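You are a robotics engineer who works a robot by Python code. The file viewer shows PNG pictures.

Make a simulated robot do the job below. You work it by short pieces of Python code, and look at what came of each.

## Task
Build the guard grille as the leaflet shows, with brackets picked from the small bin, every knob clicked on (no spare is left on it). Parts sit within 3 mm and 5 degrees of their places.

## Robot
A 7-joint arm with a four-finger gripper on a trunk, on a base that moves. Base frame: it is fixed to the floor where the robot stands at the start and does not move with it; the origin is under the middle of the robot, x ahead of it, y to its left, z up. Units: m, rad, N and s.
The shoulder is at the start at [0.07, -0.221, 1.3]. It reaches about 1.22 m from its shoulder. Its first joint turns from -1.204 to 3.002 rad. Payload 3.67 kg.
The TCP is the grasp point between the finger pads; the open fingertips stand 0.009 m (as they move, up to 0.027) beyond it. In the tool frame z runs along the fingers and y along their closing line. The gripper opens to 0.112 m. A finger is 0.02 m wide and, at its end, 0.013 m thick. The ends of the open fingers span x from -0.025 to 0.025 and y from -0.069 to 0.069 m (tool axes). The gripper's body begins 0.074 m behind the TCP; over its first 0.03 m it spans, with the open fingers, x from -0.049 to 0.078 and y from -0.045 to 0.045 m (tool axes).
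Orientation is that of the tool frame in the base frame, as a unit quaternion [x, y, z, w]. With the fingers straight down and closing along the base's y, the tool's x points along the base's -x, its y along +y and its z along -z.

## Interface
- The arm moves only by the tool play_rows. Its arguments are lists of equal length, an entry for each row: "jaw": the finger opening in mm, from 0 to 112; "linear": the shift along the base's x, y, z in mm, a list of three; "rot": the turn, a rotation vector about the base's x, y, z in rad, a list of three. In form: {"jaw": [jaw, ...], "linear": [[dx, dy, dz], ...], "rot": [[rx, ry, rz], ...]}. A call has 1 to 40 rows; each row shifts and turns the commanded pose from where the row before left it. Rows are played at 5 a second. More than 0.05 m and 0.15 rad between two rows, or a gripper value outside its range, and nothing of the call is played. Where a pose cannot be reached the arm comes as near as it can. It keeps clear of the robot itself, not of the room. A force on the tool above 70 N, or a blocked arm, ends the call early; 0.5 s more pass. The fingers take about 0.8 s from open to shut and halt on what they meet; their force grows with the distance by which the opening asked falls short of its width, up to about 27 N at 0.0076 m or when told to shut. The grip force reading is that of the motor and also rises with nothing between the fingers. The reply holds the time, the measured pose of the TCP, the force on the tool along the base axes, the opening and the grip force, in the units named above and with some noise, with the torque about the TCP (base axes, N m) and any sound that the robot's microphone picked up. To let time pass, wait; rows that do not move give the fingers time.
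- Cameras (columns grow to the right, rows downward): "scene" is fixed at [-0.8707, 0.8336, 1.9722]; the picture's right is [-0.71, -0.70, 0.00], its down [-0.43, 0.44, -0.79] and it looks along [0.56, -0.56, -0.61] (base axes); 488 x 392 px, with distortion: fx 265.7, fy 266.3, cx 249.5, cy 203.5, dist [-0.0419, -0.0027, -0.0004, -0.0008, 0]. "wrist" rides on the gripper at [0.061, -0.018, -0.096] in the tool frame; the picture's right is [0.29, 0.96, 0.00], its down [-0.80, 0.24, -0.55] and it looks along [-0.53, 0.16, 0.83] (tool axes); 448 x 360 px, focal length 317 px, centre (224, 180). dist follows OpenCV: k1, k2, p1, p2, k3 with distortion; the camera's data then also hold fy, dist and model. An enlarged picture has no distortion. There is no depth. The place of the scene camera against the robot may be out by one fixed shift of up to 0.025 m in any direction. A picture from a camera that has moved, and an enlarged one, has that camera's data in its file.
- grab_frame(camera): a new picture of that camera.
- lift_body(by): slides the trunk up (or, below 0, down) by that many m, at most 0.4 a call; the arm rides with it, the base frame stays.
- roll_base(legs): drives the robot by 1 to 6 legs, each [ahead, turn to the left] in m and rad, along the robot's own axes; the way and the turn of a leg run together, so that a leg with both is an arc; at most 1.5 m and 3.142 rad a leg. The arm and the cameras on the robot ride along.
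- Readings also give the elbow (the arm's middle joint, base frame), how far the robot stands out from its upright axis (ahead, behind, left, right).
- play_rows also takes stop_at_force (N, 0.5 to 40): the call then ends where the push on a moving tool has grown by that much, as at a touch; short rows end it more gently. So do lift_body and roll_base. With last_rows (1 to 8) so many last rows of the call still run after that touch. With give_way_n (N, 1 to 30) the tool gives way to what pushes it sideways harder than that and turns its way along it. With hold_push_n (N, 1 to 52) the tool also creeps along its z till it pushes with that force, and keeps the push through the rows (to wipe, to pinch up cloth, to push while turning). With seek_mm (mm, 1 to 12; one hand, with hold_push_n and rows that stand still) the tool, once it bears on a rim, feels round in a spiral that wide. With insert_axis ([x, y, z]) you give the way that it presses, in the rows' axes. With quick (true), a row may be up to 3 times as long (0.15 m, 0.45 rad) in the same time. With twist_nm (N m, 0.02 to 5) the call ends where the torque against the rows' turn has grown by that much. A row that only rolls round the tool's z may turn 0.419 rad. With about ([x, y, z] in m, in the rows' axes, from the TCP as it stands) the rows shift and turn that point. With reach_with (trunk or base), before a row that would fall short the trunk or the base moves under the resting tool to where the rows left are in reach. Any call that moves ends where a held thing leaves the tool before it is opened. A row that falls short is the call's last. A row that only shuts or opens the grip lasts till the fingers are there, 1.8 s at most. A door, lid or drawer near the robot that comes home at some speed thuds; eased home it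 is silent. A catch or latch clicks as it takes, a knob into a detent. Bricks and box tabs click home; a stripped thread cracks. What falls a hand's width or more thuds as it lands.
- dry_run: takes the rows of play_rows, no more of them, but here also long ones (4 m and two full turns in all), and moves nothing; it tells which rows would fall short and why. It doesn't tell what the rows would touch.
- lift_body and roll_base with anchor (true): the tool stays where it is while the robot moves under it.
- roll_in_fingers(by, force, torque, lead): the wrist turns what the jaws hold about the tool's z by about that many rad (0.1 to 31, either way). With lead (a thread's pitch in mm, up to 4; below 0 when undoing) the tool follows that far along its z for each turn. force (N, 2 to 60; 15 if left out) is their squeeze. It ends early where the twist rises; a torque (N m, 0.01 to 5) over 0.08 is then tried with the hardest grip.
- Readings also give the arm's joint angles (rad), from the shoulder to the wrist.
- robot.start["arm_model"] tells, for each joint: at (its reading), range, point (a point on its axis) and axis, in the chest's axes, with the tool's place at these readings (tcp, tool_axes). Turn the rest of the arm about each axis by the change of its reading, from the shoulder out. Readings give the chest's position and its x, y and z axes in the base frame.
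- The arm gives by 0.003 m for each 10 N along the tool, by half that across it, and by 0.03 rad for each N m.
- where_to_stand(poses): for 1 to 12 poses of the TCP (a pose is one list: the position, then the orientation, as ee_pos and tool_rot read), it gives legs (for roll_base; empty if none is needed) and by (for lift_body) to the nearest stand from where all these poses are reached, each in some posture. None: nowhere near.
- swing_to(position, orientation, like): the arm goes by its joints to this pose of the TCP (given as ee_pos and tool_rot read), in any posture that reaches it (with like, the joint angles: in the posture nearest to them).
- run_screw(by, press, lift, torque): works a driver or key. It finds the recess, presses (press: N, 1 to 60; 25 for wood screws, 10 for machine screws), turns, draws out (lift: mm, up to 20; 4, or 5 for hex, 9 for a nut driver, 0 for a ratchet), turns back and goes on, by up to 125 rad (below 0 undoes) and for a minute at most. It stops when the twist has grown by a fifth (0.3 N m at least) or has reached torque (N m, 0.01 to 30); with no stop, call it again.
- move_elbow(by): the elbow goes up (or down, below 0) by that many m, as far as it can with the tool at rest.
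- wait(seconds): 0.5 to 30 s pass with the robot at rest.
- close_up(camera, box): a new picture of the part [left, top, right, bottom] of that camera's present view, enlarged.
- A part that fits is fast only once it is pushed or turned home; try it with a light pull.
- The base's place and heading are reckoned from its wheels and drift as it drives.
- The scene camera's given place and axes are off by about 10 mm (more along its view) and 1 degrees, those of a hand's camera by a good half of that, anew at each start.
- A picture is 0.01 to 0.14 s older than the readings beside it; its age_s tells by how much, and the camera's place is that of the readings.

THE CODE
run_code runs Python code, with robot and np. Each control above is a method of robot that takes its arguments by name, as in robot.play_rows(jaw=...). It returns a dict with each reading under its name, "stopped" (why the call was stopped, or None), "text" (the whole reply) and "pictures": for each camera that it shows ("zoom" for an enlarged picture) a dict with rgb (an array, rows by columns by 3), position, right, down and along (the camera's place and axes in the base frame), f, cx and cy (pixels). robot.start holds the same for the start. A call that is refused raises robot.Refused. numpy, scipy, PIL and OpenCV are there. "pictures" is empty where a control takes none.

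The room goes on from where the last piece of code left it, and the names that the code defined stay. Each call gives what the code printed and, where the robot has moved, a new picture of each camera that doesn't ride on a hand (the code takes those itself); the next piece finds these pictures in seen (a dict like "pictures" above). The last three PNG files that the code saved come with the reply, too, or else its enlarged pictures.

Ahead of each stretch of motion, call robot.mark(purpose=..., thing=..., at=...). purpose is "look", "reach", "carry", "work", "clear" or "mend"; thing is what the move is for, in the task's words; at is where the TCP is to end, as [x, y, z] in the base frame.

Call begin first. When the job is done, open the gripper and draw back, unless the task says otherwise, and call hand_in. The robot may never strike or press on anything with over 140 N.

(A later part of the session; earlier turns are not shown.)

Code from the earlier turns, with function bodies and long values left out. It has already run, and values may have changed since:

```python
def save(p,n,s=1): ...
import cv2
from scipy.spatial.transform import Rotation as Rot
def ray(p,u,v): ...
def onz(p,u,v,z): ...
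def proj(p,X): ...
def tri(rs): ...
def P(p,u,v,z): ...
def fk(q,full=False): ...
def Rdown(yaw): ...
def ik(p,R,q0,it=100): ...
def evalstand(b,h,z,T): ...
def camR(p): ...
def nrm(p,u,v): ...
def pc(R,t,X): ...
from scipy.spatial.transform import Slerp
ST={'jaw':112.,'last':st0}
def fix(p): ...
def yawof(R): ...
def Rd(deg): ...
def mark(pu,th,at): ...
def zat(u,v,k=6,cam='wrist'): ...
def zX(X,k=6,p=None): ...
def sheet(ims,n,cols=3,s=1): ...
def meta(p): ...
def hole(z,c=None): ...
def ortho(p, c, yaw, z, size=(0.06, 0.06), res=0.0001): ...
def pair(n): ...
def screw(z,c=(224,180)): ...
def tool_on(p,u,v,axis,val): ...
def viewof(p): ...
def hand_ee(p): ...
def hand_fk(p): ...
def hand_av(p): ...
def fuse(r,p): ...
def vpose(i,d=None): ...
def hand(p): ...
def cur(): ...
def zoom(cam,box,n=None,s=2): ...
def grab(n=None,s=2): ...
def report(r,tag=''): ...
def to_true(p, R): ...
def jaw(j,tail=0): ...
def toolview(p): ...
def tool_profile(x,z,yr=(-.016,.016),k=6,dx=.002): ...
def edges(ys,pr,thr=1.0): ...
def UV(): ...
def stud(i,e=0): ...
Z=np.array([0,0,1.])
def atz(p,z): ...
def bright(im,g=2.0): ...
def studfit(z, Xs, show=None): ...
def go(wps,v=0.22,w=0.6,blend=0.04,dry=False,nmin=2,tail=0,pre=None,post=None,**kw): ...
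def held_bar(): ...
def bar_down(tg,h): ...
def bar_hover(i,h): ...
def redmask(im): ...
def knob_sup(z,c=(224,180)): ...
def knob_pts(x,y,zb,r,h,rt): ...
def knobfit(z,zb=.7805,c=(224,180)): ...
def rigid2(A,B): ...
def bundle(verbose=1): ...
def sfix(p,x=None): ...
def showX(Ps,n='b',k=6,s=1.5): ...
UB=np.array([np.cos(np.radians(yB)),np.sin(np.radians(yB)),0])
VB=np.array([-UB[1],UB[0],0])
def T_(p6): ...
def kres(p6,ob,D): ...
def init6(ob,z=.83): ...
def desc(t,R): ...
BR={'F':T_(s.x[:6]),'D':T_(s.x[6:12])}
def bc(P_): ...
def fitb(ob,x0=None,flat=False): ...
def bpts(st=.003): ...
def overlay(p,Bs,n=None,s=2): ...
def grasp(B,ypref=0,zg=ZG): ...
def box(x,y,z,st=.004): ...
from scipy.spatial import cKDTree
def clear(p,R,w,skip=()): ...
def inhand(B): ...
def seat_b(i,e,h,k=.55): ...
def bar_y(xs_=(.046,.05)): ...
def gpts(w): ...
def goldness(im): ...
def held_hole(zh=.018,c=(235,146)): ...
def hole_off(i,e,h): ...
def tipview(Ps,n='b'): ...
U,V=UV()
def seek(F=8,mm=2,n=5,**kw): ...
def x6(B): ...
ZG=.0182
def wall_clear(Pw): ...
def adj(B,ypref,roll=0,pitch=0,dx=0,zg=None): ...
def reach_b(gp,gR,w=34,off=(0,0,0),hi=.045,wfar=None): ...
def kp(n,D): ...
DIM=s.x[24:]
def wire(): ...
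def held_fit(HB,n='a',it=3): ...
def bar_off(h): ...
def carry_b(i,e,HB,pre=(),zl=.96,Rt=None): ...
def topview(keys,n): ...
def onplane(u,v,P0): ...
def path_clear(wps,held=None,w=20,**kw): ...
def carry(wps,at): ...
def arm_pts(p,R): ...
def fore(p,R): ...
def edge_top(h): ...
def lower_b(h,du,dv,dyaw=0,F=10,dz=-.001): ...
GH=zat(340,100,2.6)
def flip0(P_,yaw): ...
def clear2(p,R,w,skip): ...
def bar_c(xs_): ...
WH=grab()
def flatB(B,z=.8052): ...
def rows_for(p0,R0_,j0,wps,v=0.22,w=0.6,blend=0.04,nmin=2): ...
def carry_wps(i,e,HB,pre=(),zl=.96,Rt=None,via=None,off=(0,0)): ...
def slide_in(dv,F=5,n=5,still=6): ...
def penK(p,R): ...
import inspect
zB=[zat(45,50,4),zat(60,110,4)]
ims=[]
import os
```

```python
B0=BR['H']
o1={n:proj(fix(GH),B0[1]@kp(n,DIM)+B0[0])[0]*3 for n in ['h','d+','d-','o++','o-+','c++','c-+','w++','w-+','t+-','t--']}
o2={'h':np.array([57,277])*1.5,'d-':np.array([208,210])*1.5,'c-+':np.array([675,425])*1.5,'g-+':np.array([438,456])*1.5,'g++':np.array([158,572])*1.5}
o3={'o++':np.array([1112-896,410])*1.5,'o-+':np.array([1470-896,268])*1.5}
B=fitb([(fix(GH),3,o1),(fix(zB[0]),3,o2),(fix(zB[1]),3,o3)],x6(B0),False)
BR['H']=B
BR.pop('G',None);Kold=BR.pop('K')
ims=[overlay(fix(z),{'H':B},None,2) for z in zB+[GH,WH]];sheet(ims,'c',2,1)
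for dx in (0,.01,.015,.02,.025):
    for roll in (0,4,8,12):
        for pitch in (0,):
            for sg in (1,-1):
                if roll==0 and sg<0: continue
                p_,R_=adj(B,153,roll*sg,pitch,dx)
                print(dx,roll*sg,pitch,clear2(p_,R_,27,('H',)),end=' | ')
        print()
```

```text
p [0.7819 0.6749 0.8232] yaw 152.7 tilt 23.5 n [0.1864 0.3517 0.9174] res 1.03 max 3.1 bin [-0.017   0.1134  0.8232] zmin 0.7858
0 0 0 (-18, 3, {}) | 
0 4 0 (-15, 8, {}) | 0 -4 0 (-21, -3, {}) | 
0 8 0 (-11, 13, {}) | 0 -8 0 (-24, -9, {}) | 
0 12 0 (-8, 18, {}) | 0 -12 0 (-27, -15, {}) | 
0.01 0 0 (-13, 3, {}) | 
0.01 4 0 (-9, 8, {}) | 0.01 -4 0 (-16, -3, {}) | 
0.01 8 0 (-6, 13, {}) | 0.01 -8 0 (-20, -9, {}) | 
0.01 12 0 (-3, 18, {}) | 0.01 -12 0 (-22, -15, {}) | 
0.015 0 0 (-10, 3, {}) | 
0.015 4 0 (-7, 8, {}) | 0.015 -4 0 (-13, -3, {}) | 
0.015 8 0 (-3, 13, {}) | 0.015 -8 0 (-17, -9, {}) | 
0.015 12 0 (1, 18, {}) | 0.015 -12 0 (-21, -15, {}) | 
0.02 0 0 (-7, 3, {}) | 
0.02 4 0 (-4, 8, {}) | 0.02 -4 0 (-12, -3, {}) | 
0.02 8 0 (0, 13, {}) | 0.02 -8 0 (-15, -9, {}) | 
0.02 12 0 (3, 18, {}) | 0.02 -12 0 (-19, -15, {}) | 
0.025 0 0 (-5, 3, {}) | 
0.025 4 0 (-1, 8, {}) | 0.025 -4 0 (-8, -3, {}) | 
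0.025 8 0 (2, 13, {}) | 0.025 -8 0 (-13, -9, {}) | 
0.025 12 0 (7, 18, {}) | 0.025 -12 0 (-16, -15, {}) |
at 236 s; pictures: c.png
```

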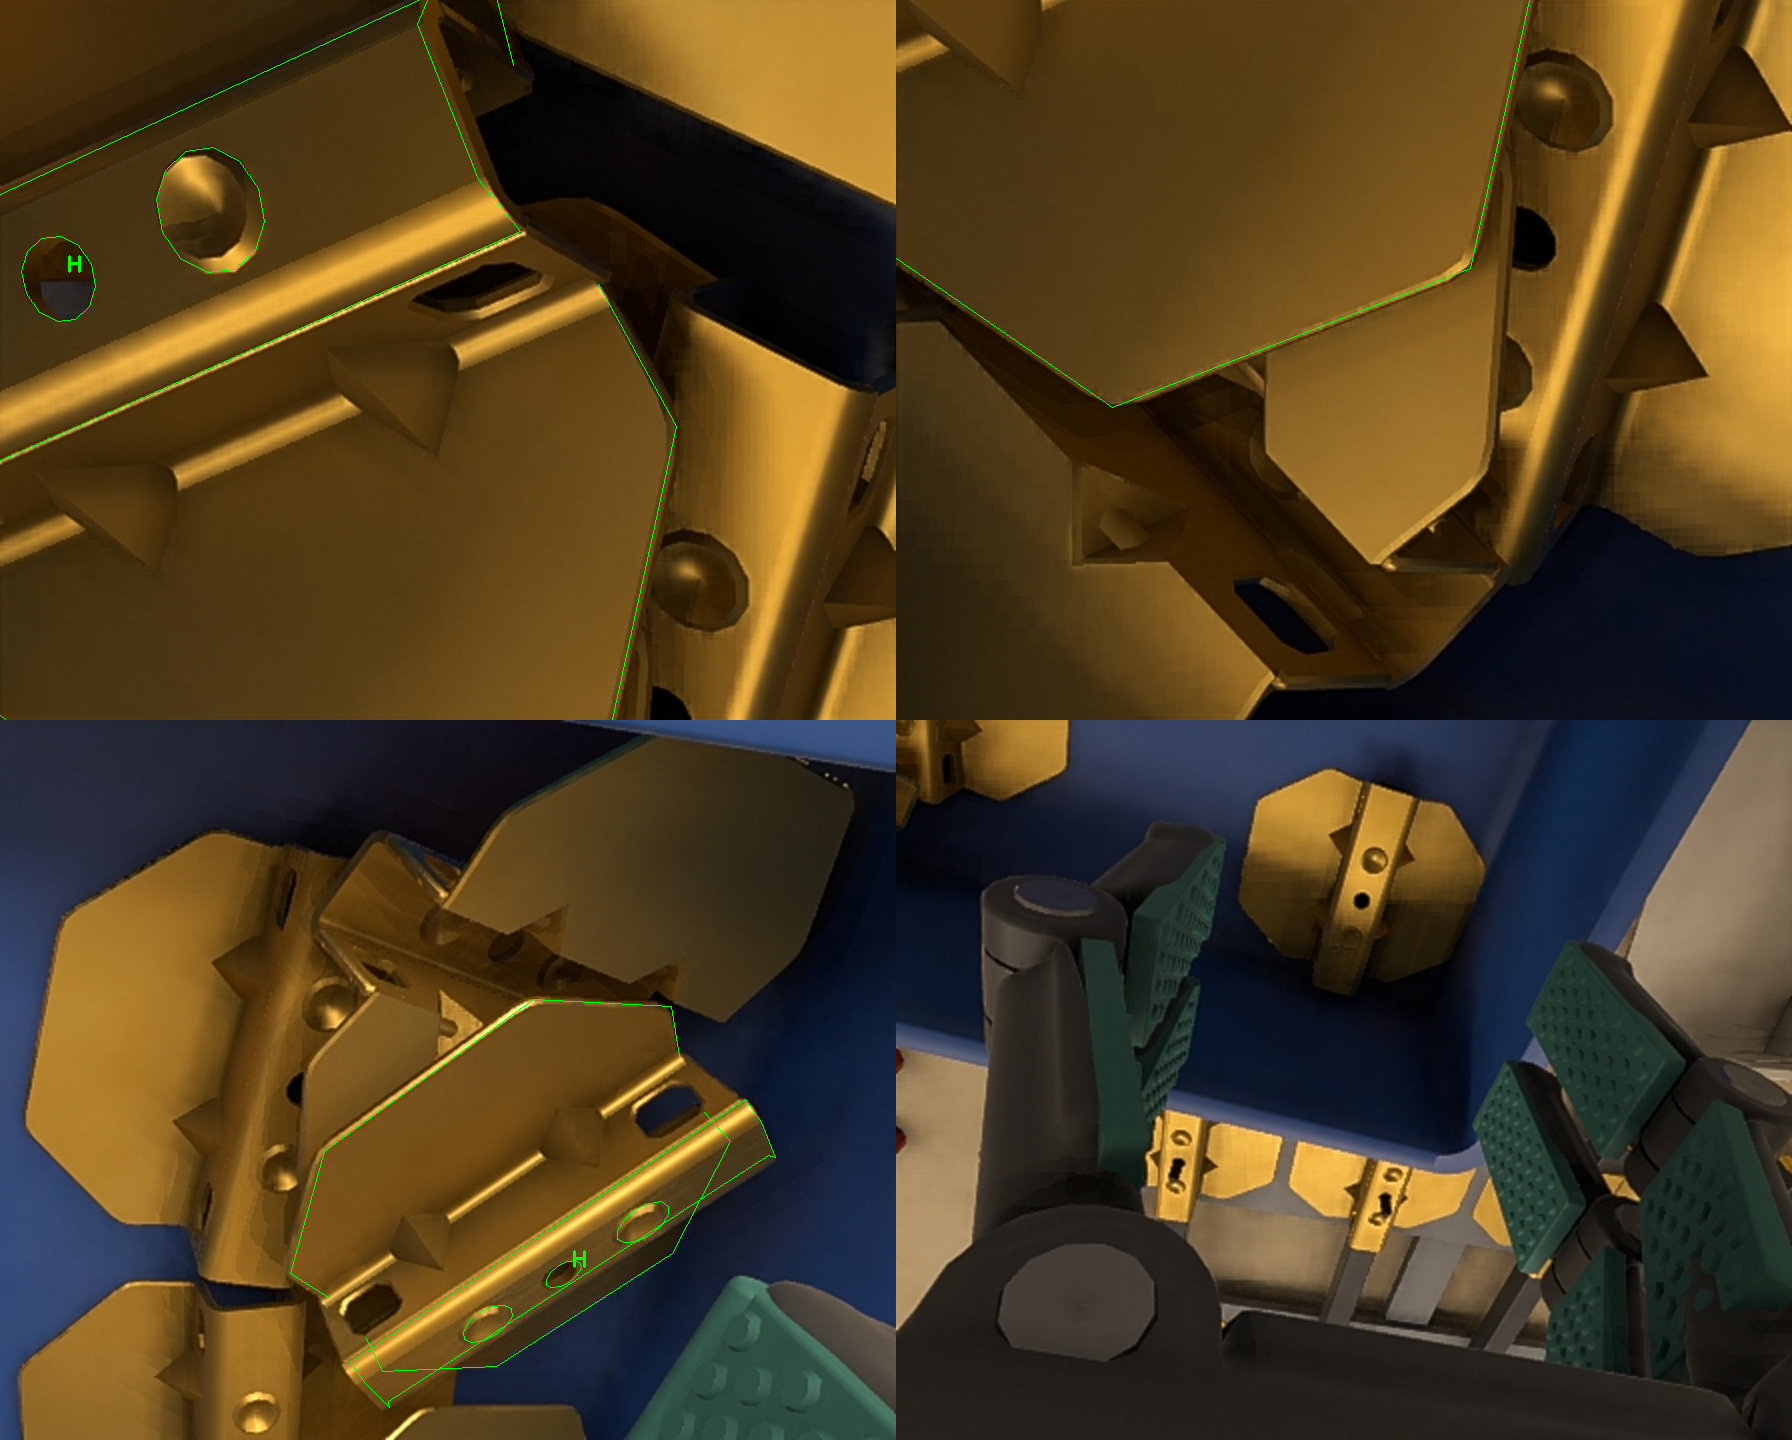

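```python
for dx,roll,pitch in [(.025,10,0),(.025,10,3),(.025,10,-3),(.025,8,4),(.025,8,-4),(.027,8,4),(.027,8,-4),(.022,10,4),(.022,10,-4)]:
    p_,R_=adj(B,153,roll,pitch,dx);print(dx,roll,pitch,clear2(p_,R_,26,('H',)),np.round(-R_[:,2],3))
print(ZG)
```

```text
0.025 10 0 (5, 16, {}) [0.111 0.205 0.973]
0.025 10 3 (2, 14, {}) [0.065 0.228 0.972]
0.025 10 -3 (7, 17, {}) [0.156 0.181 0.971]
0.025 8 4 (-1, 12, {}) [0.064 0.265 0.962]
0.025 8 -4 (6, 13, {}) [0.187 0.202 0.961]
0.027 8 4 (0, 12, {}) [0.064 0.265 0.962]
0.027 8 -4 (8, 12, {}) [0.187 0.202 0.961]
0.022 10 4 (0, 14, {}) [0.049 0.235 0.971]
0.022 10 -4 (6, 17, {}) [0.171 0.172 0.97 ]
0.0182
at 236 s; pictures: none, as the robot has not moved
```

```python
gp,gR=adj(B,153,10,0,.025);n_=-gR[:,2]
mark('clear','bracket',atz(ST['cp'],.885))
r=jaw(36)
Rm=Slerp([0,1],Rot.from_matrix([ST['cR'],gR]));p0=ST['cp'].copy();p1=gp+n_*.018;d=(p1-p0)*[1,1,0];d/=np.linalg.norm(d)
wps=[(atz(p0,.885),ST['cR'],38),(atz(p0+d*.03,.955),Rm(.12).as_matrix(),36),(atz(p1-d*.04,.965),Rm(.92).as_matrix(),30),(atz(p1,.92),gR,28),(atz(p1,.895),gR,27,.08)]
m=path_clear(wps,None,30,v=.2)
print(gp,p1,yawof(gR));go(wps,v=.2,w=.7,dry=True)
```

```text
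t 236.7 p [0.5151 0.2023 0.8337] yaw -162.12 F [0.6, 0.3, 0.0] M [0.03, -0.01, -0.01] w 0.0356 g 0.0 q [1.65 1.75 0.84 2.38 1.05 1.14 1.41]  ['mean force: [0.61, -0.35, -0.27]']
rows 21 leaflet 144 bin [188, 193, 202, 209, 203, 181, 153, 126, 99, 75, 55, 44, 45, 46, 56, 69, 58, 31, 20, 19, 19]
[0.8058 0.6664 0.841 ] [0.8078 0.6701 0.8585] 152.7357471079457
21 every row is in reach
at 237 s; pictures: scene
```

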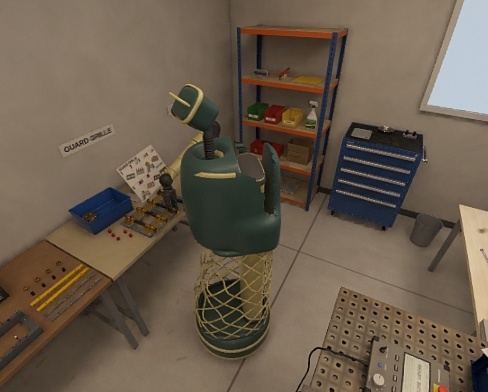

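```python
r=go(wps[:1],v=.15)
pS=grab('b')
mark('reach','bracket',gp)
r=go(wps[1:],v=.2,w=.7)
p=grab('w');overlay(fix(p),{'H':B},'c',3)
```

```text
t 238.2 p [0.5134 0.201  0.8831] yaw -162.12 F [-0.5, -0.7, -0.8] M [0.01, -0.02, 0.0] w 0.0371 g 0.2 q [1.69 1.83 0.93 2.44 1.13 1.26 1.35]  
   err mm [-1.  -0.8 -1.9] mrad [4.8 1.  3.4]
 t 242.5 p [0.8077 0.6702 0.8936] yaw 153.15 F [-1.4, -0.2, 0.4] M [0.01, 0.0, -0.03] w 0.028 g 0.2 q [1.56 0.67 1.12 0.96 1.87 1.43 1.67]  
   err mm [-0.1  0.1 -1.4] mrad [-0.6  4.7  7.3]
at 243 s; pictures: scene, b.png, w.png, c.png
```

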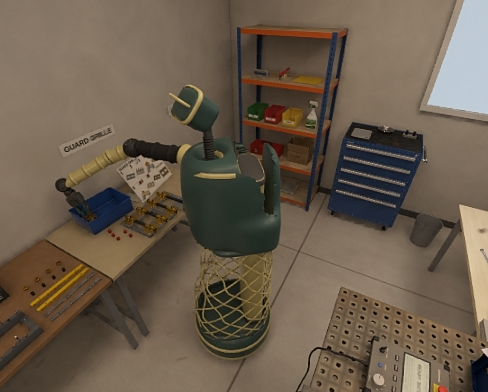

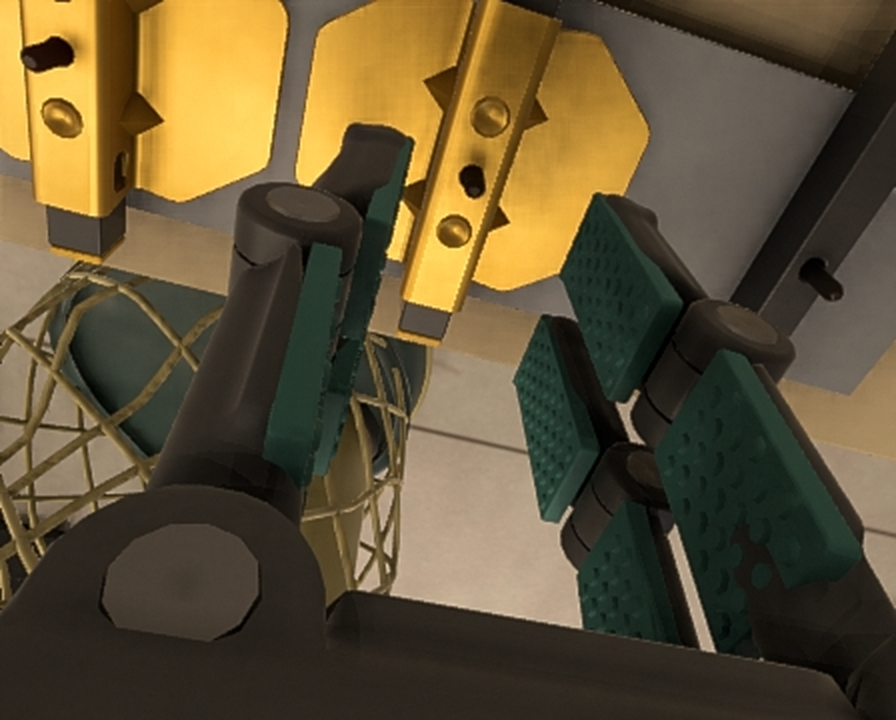

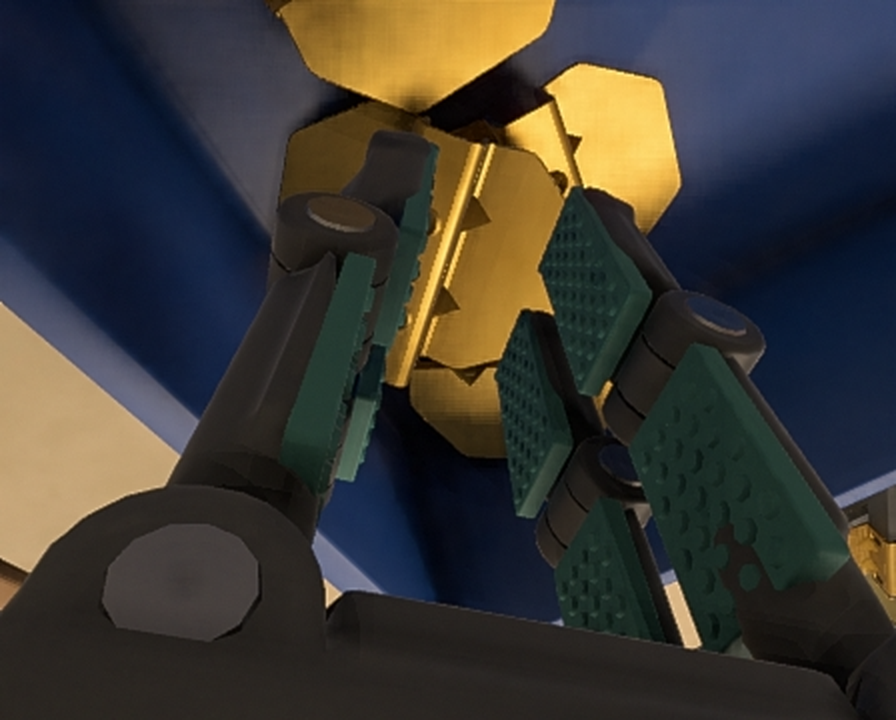

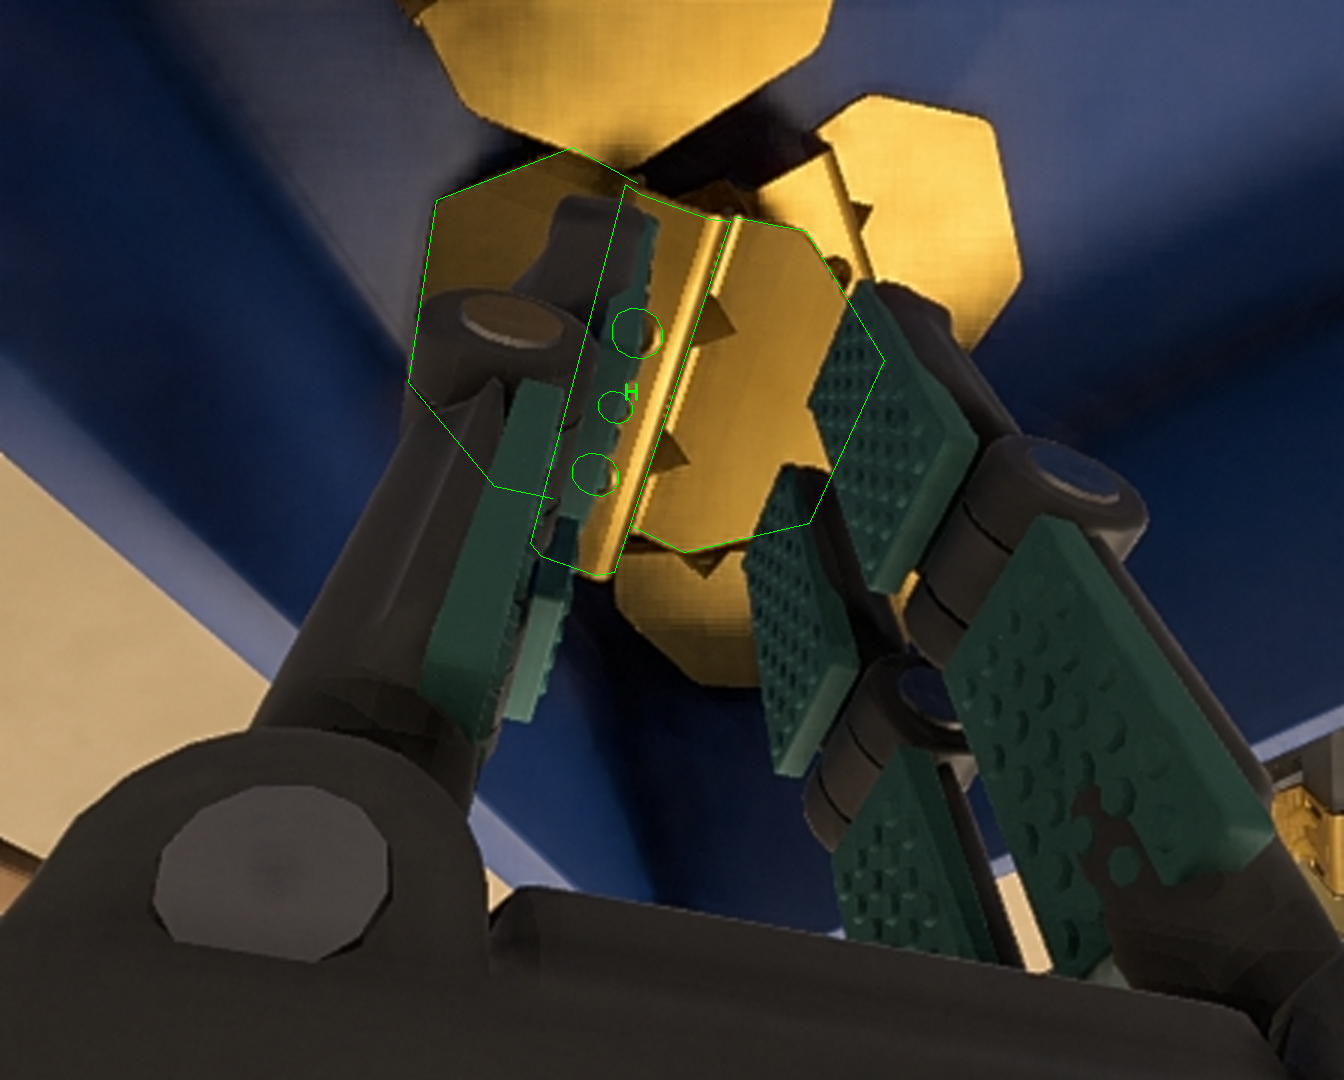

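```python
q=fix(p);Kc=[onz(q,u/3,v/3,.806) for u,v in [(420,15),(470,110),(628,174),(822,48),(833,0)]]
f,b=gpts(27);f=f@gR.T+gp
KP=np.vstack([np.linspace(Kc[i],Kc[i+1],30) for i in range(4)])
print([bc(k) for k in Kc]);print('finger-K',cKDTree(f).query(KP)[0].min(), 'lowest finger z',f[:,2].min())
print('K in H frame',[np.round(B[1].T@(k-B[0]),4) for k in Kc])
print('H corners',{n:bc(B[1]@kp(n,DIM)+B[0]) for n in ['c--','o--','o+-','c+-']})
# wall top edge check
print(bc(onz(q,0/2,302/2,.886)),bc(onz(q,180/2,455/2,.886)),bc(onz(q,0/2,235/2,.886)),bc(onz(q,195/2,410/2,.886)))
```

```text
[array([0.0547, 0.1104, 0.806 ]), array([0.0387, 0.1109, 0.806 ]), array([0.0159, 0.0911, 0.806 ]), array([0.0191, 0.0502, 0.806 ]), array([0.0255, 0.046 , 0.806 ])]
finger-K 0.0033221850679002285 lowest finger z 0.8089788343715696
K in H frame [array([-0.0559, -0.048 ,  0.0024]), array([-0.0436, -0.0387, -0.0017]), array([-0.0395, -0.0113, -0.0136]), array([-0.069 ,  0.015 , -0.0249]), array([-0.0765,  0.0141, -0.0244])]
H corners {'c--': array([0.0218, 0.0981, 0.796 ]), 'o--': array([0.0224, 0.1271, 0.7865]), 'o+-': array([-0.0087,  0.1545,  0.7867]), 'c+-': array([-0.0372,  0.1501,  0.7964])}
[0.0513 0.1659 0.886 ] [0.0084 0.1662 0.886 ] [0.0597 0.1572 0.886 ] [0.0164 0.1566 0.886 ]
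at 243 s; pictures: none, as the robot has not moved
```

```python
r=go([(p1+Z*.008,gR,27,.06),(p1,gR,27,.04),(gp+n_*.011,gR,27,.03)],v=.06,blend=.004)
print(inhand(B)[0]);p=grab();overlay(fix(p),{'H':B},'c',3)
```

```text
t 244.4 p [0.8046 0.6688 0.8523] yaw 153.15 F [-0.2, 0.3, 0.0] M [0.03, 0.0, -0.02] w 0.028 g 0.1 q [1.51 0.65 1.12 0.92 1.87 1.39 1.66]  
   err mm [-2.4  0.1  0.6] mrad [0.7 4.1 7.2]
[-0.0227 -0.0022  0.0297]
at 244 s; pictures: scene, c.png
```

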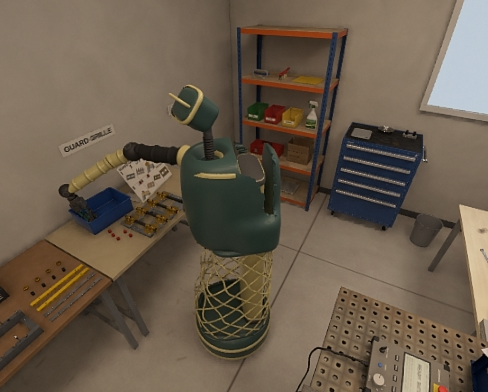

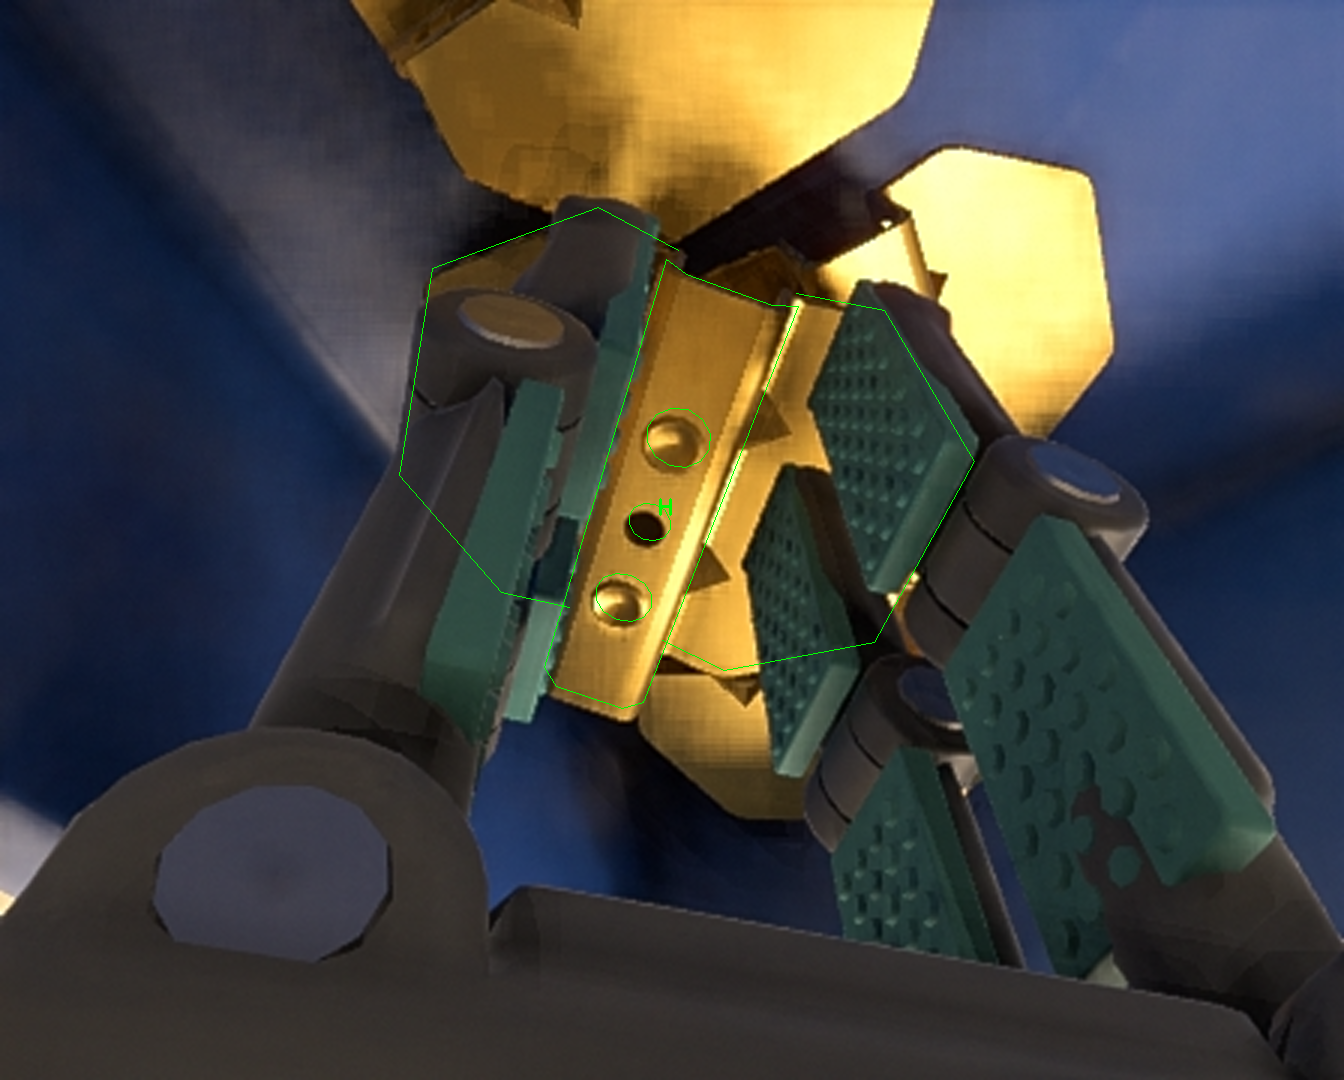

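```python
r=go([(gp-gR[:,1]*.0005,gR,27)],v=.02,stop_at_force=6)
print(inhand(B)[0])
if not r['stopped']: r=jaw(0)
p=grab('w');overlay(fix(p),{'H':B},'c',3)
```

```text
t 245.9 p [0.8063 0.6684 0.8411] yaw 153.16 F [0.0, -0.5, -0.8] M [0.02, 0.0, 0.03] w 0.028 g 0.0 q [1.49 0.64 1.12 0.91 1.87 1.38 1.66]  
   err mm [0.3 1.5 0.2] mrad [0.7 4.  7.4]
[-0.0246  0.0009  0.0189]
 t 246.5 p [0.8061 0.6674 0.8429] yaw 153.24 F [1.6, -3.9, 4.8] M [-0.3, 0.26, 0.06] w 0.0215 g 26.3 q [1.49 0.64 1.12 0.9  1.88 1.39 1.65]  ['mean force: [0.85, -1.87, 2.37]']
at 247 s; pictures: scene, w.png, c.png
```

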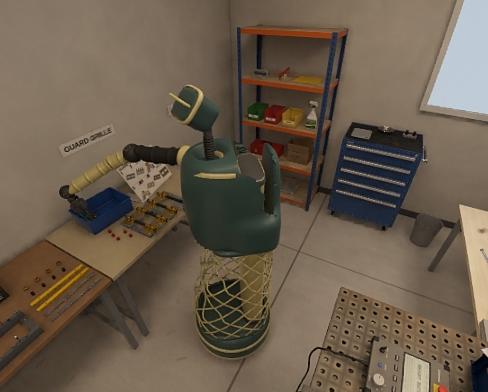

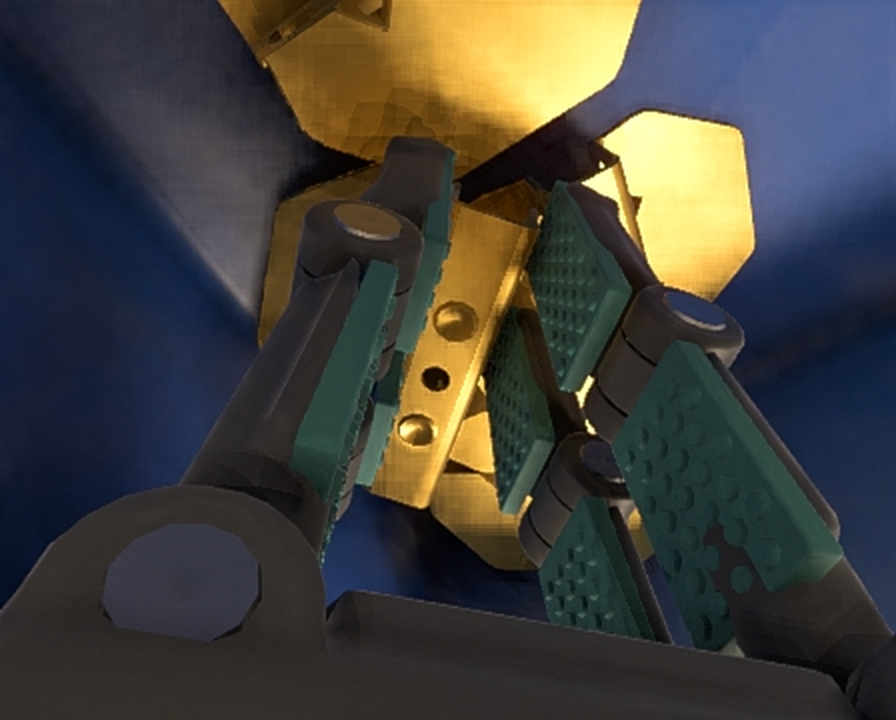

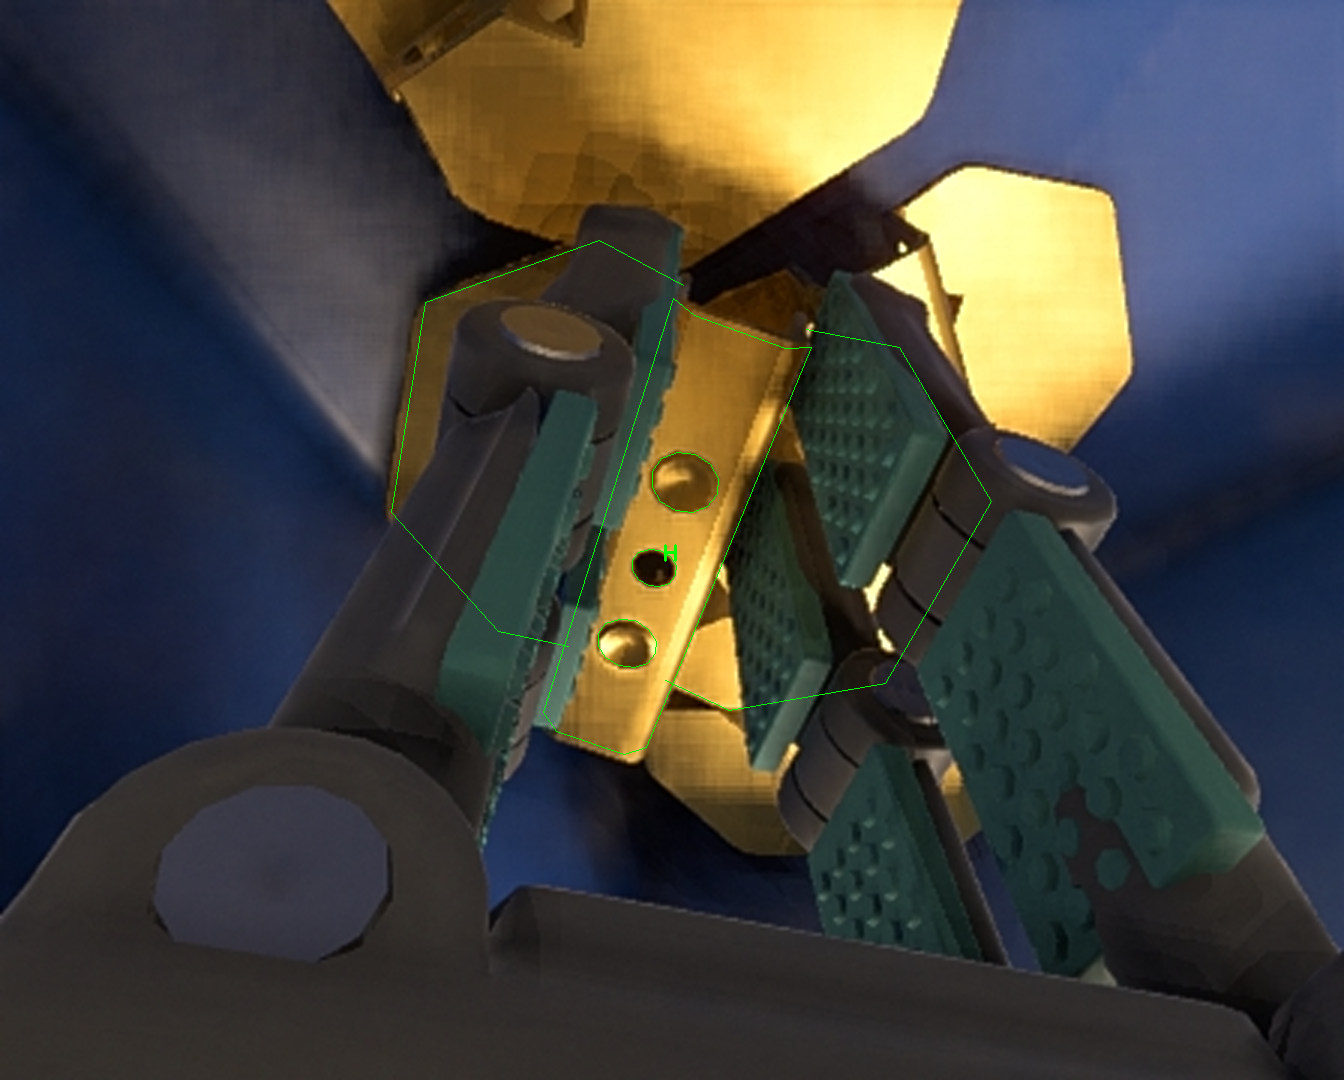

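```python
mark('carry','bracket',atz(stud(4,-1)+U*.025,.836))
p0=ST['cp'].copy()
pre=[(p0-UB*.009+Z*.009-VB*.001,ST['cR'],0,.04),(p0-UB*.011-VB*.008+Z*.03,ST['cR'],0,.07),(p0-UB*.012-VB*.025+Z*.06,ST['cR'],0,.1)]
r=go(pre,v=.1,blend=.004)
p=grab('w')
```

```text
t 248.4 p [0.7997 0.6392 0.9018] yaw 153.24 F [-0.5, -0.3, -1.2] M [0.01, -0.06, -0.02] w 0.0209 g 27.6 q [1.58 0.75 1.13 1.09 1.84 1.42 1.72]  
   err mm [-0.7 -0.5  0.9] mrad [1.  4.2 8.8]
at 248 s; pictures: scene, w.png
```

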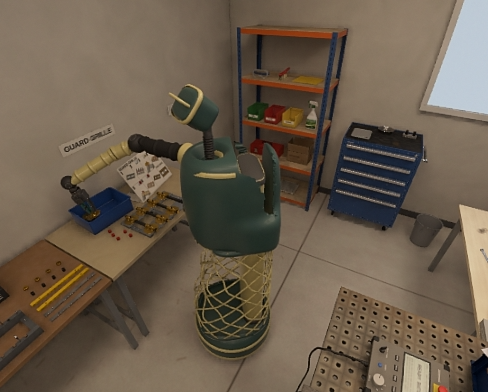

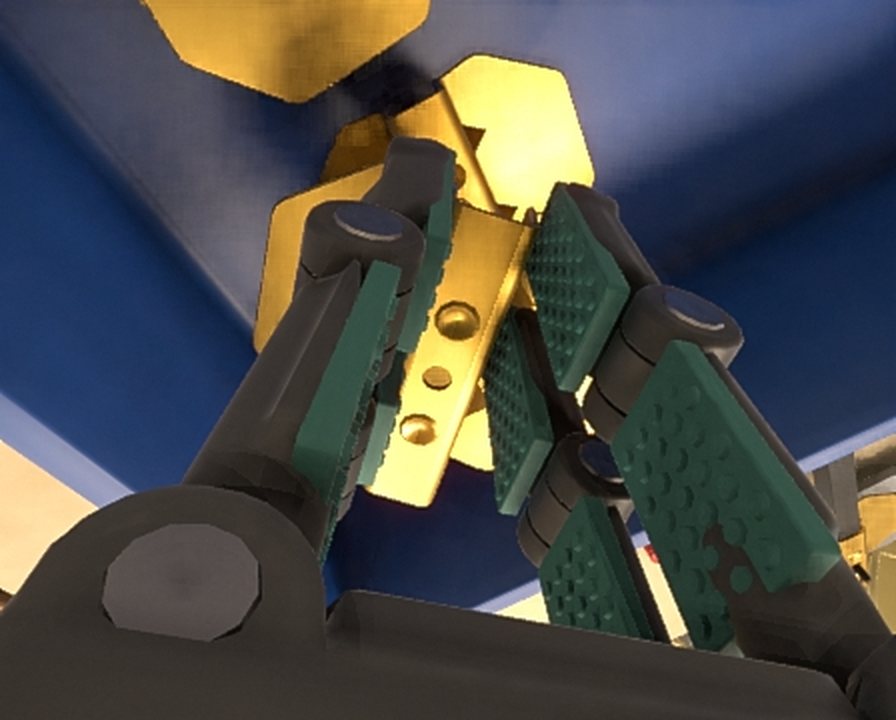

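```python
t,R=cur()
Bh0=(t+R@np.array([-.0246,0,.0195]),R@Rot.from_euler('x',-5,degrees=True).as_matrix()@np.array([[-1,0,0],[0,1,0],[0,0,-1]]))
zs=[zat(220,190,4),zat(160,130,4),zat(222,235,6),zat(250,115,6)]
ims=[]
for z in zs:
    zz=dict(fix(z));zz['rgb']=bright(z['rgb'],1.3);im=overlay(zz,{'H':Bh0},None,2);ims.append(im)
    print({n:np.round(proj(fix(z),Bh0[1]@kp(n,DIM)+Bh0[0])[0]*2).astype(int).tolist() for n in ['h','d+','d-','o++','o+-','o-+','o--','c++','c+-','c-+','c--','w++','w+-','w-+','w--','t++','t+-','t-+','t--'] if (0<proj(fix(z),Bh0[1]@kp(n,DIM)+Bh0[0])[0]).all() and (proj(fix(z),Bh0[1]@kp(n,DIM)+Bh0[0])[0]<[448,360]).all()})
sheet(ims,'c',2,1)
```

```text
{'h': [445, 365], 'd+': [374, 568], 'd-': [526, 136], 'c+-': [3, 547]}
{'o--': [263, 152]}
{'d+': [313, 131], 'c++': [701, 363], 'w++': [393, 534], 't++': [365, 568]}
{'w-+': [699, 365], 'w--': [140, 189], 't-+': [672, 383], 't--': [165, 223]}
at 248 s; pictures: c.png
```

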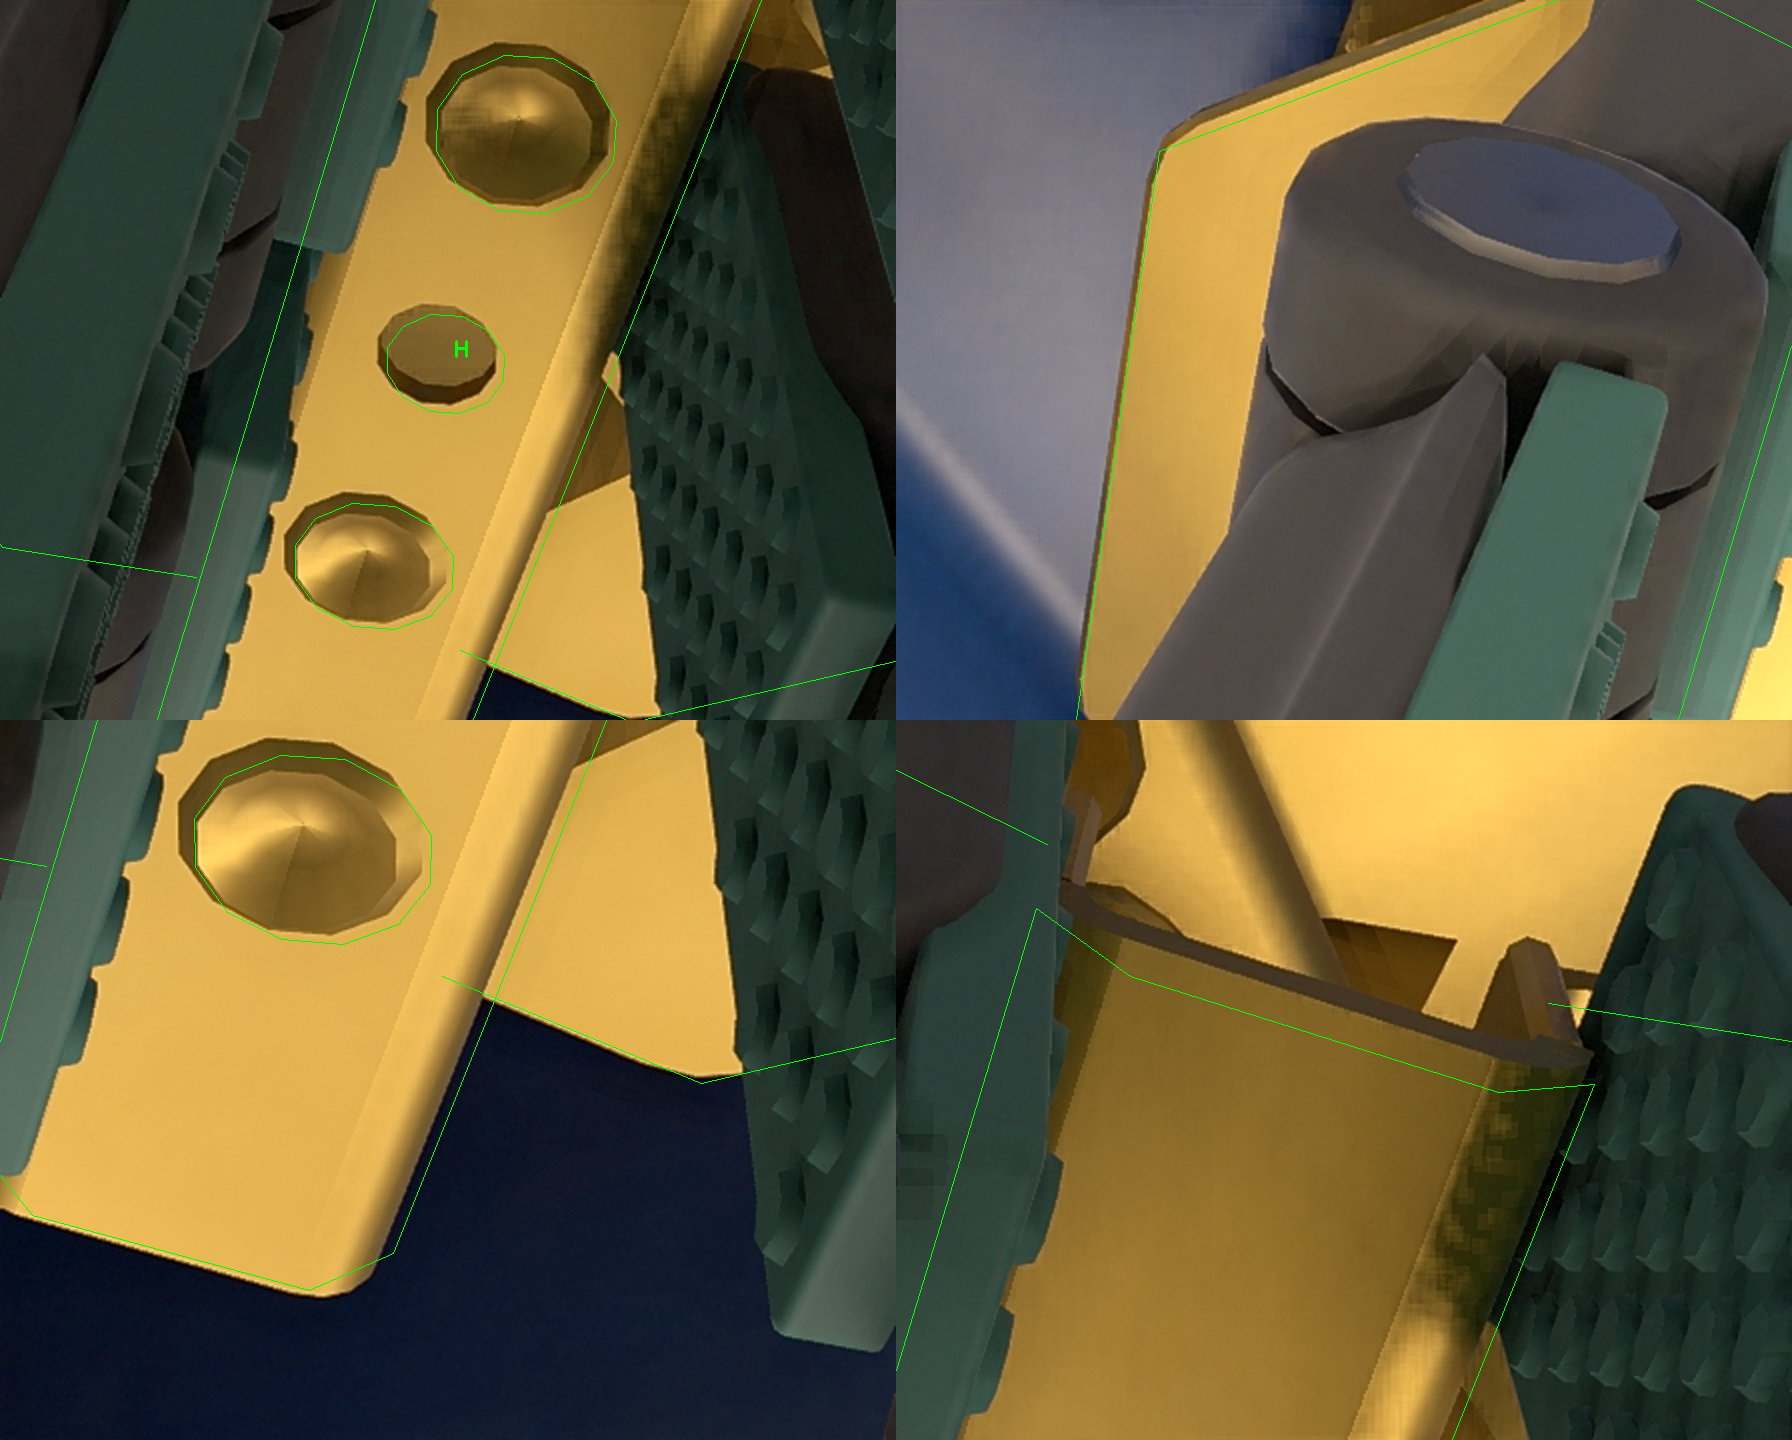

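```python
ob=[(fix(zs[0]),3,{'h':np.array([437,355])*1.5,'d-':np.array([520,125])*1.5,'d+':np.array([365,557])*1.5}),
    (fix(zs[1]),3,{'o--':np.array([262,140])*1.5}),
    (fix(zs[2]),3,{'d+':np.array([300,118])*1.5,'c++':np.array([697,360])*1.5})]
Bh=fitb(ob,x6(Bh0),False);HB=inhand(Bh);print(HB[0],np.degrees(Rot.from_matrix(HB[1]@np.diag([-1,1,-1])).as_rotvec()))
z5=zat(135,170,6);zs2=zs[:3]+[z5]
ims=[]
for z in zs2:
    zz=dict(fix(z));zz['rgb']=bright(z['rgb'],1.3);ims.append(overlay(zz,{'H':Bh},None,2))
sheet(ims,'c',2,1)
```

```text
p [0.7762 0.6466 0.8827] yaw 153.2 tilt 19.3 n [0.1587 0.2899 0.9438] res 0.54 max 1.4 bin [-0.0294  0.0874  0.8827] zmin 0.8479
[-0.0242 -0.0006  0.0197] [-5.7751 -0.1436 -0.0039]
at 248 s; pictures: c.png
```

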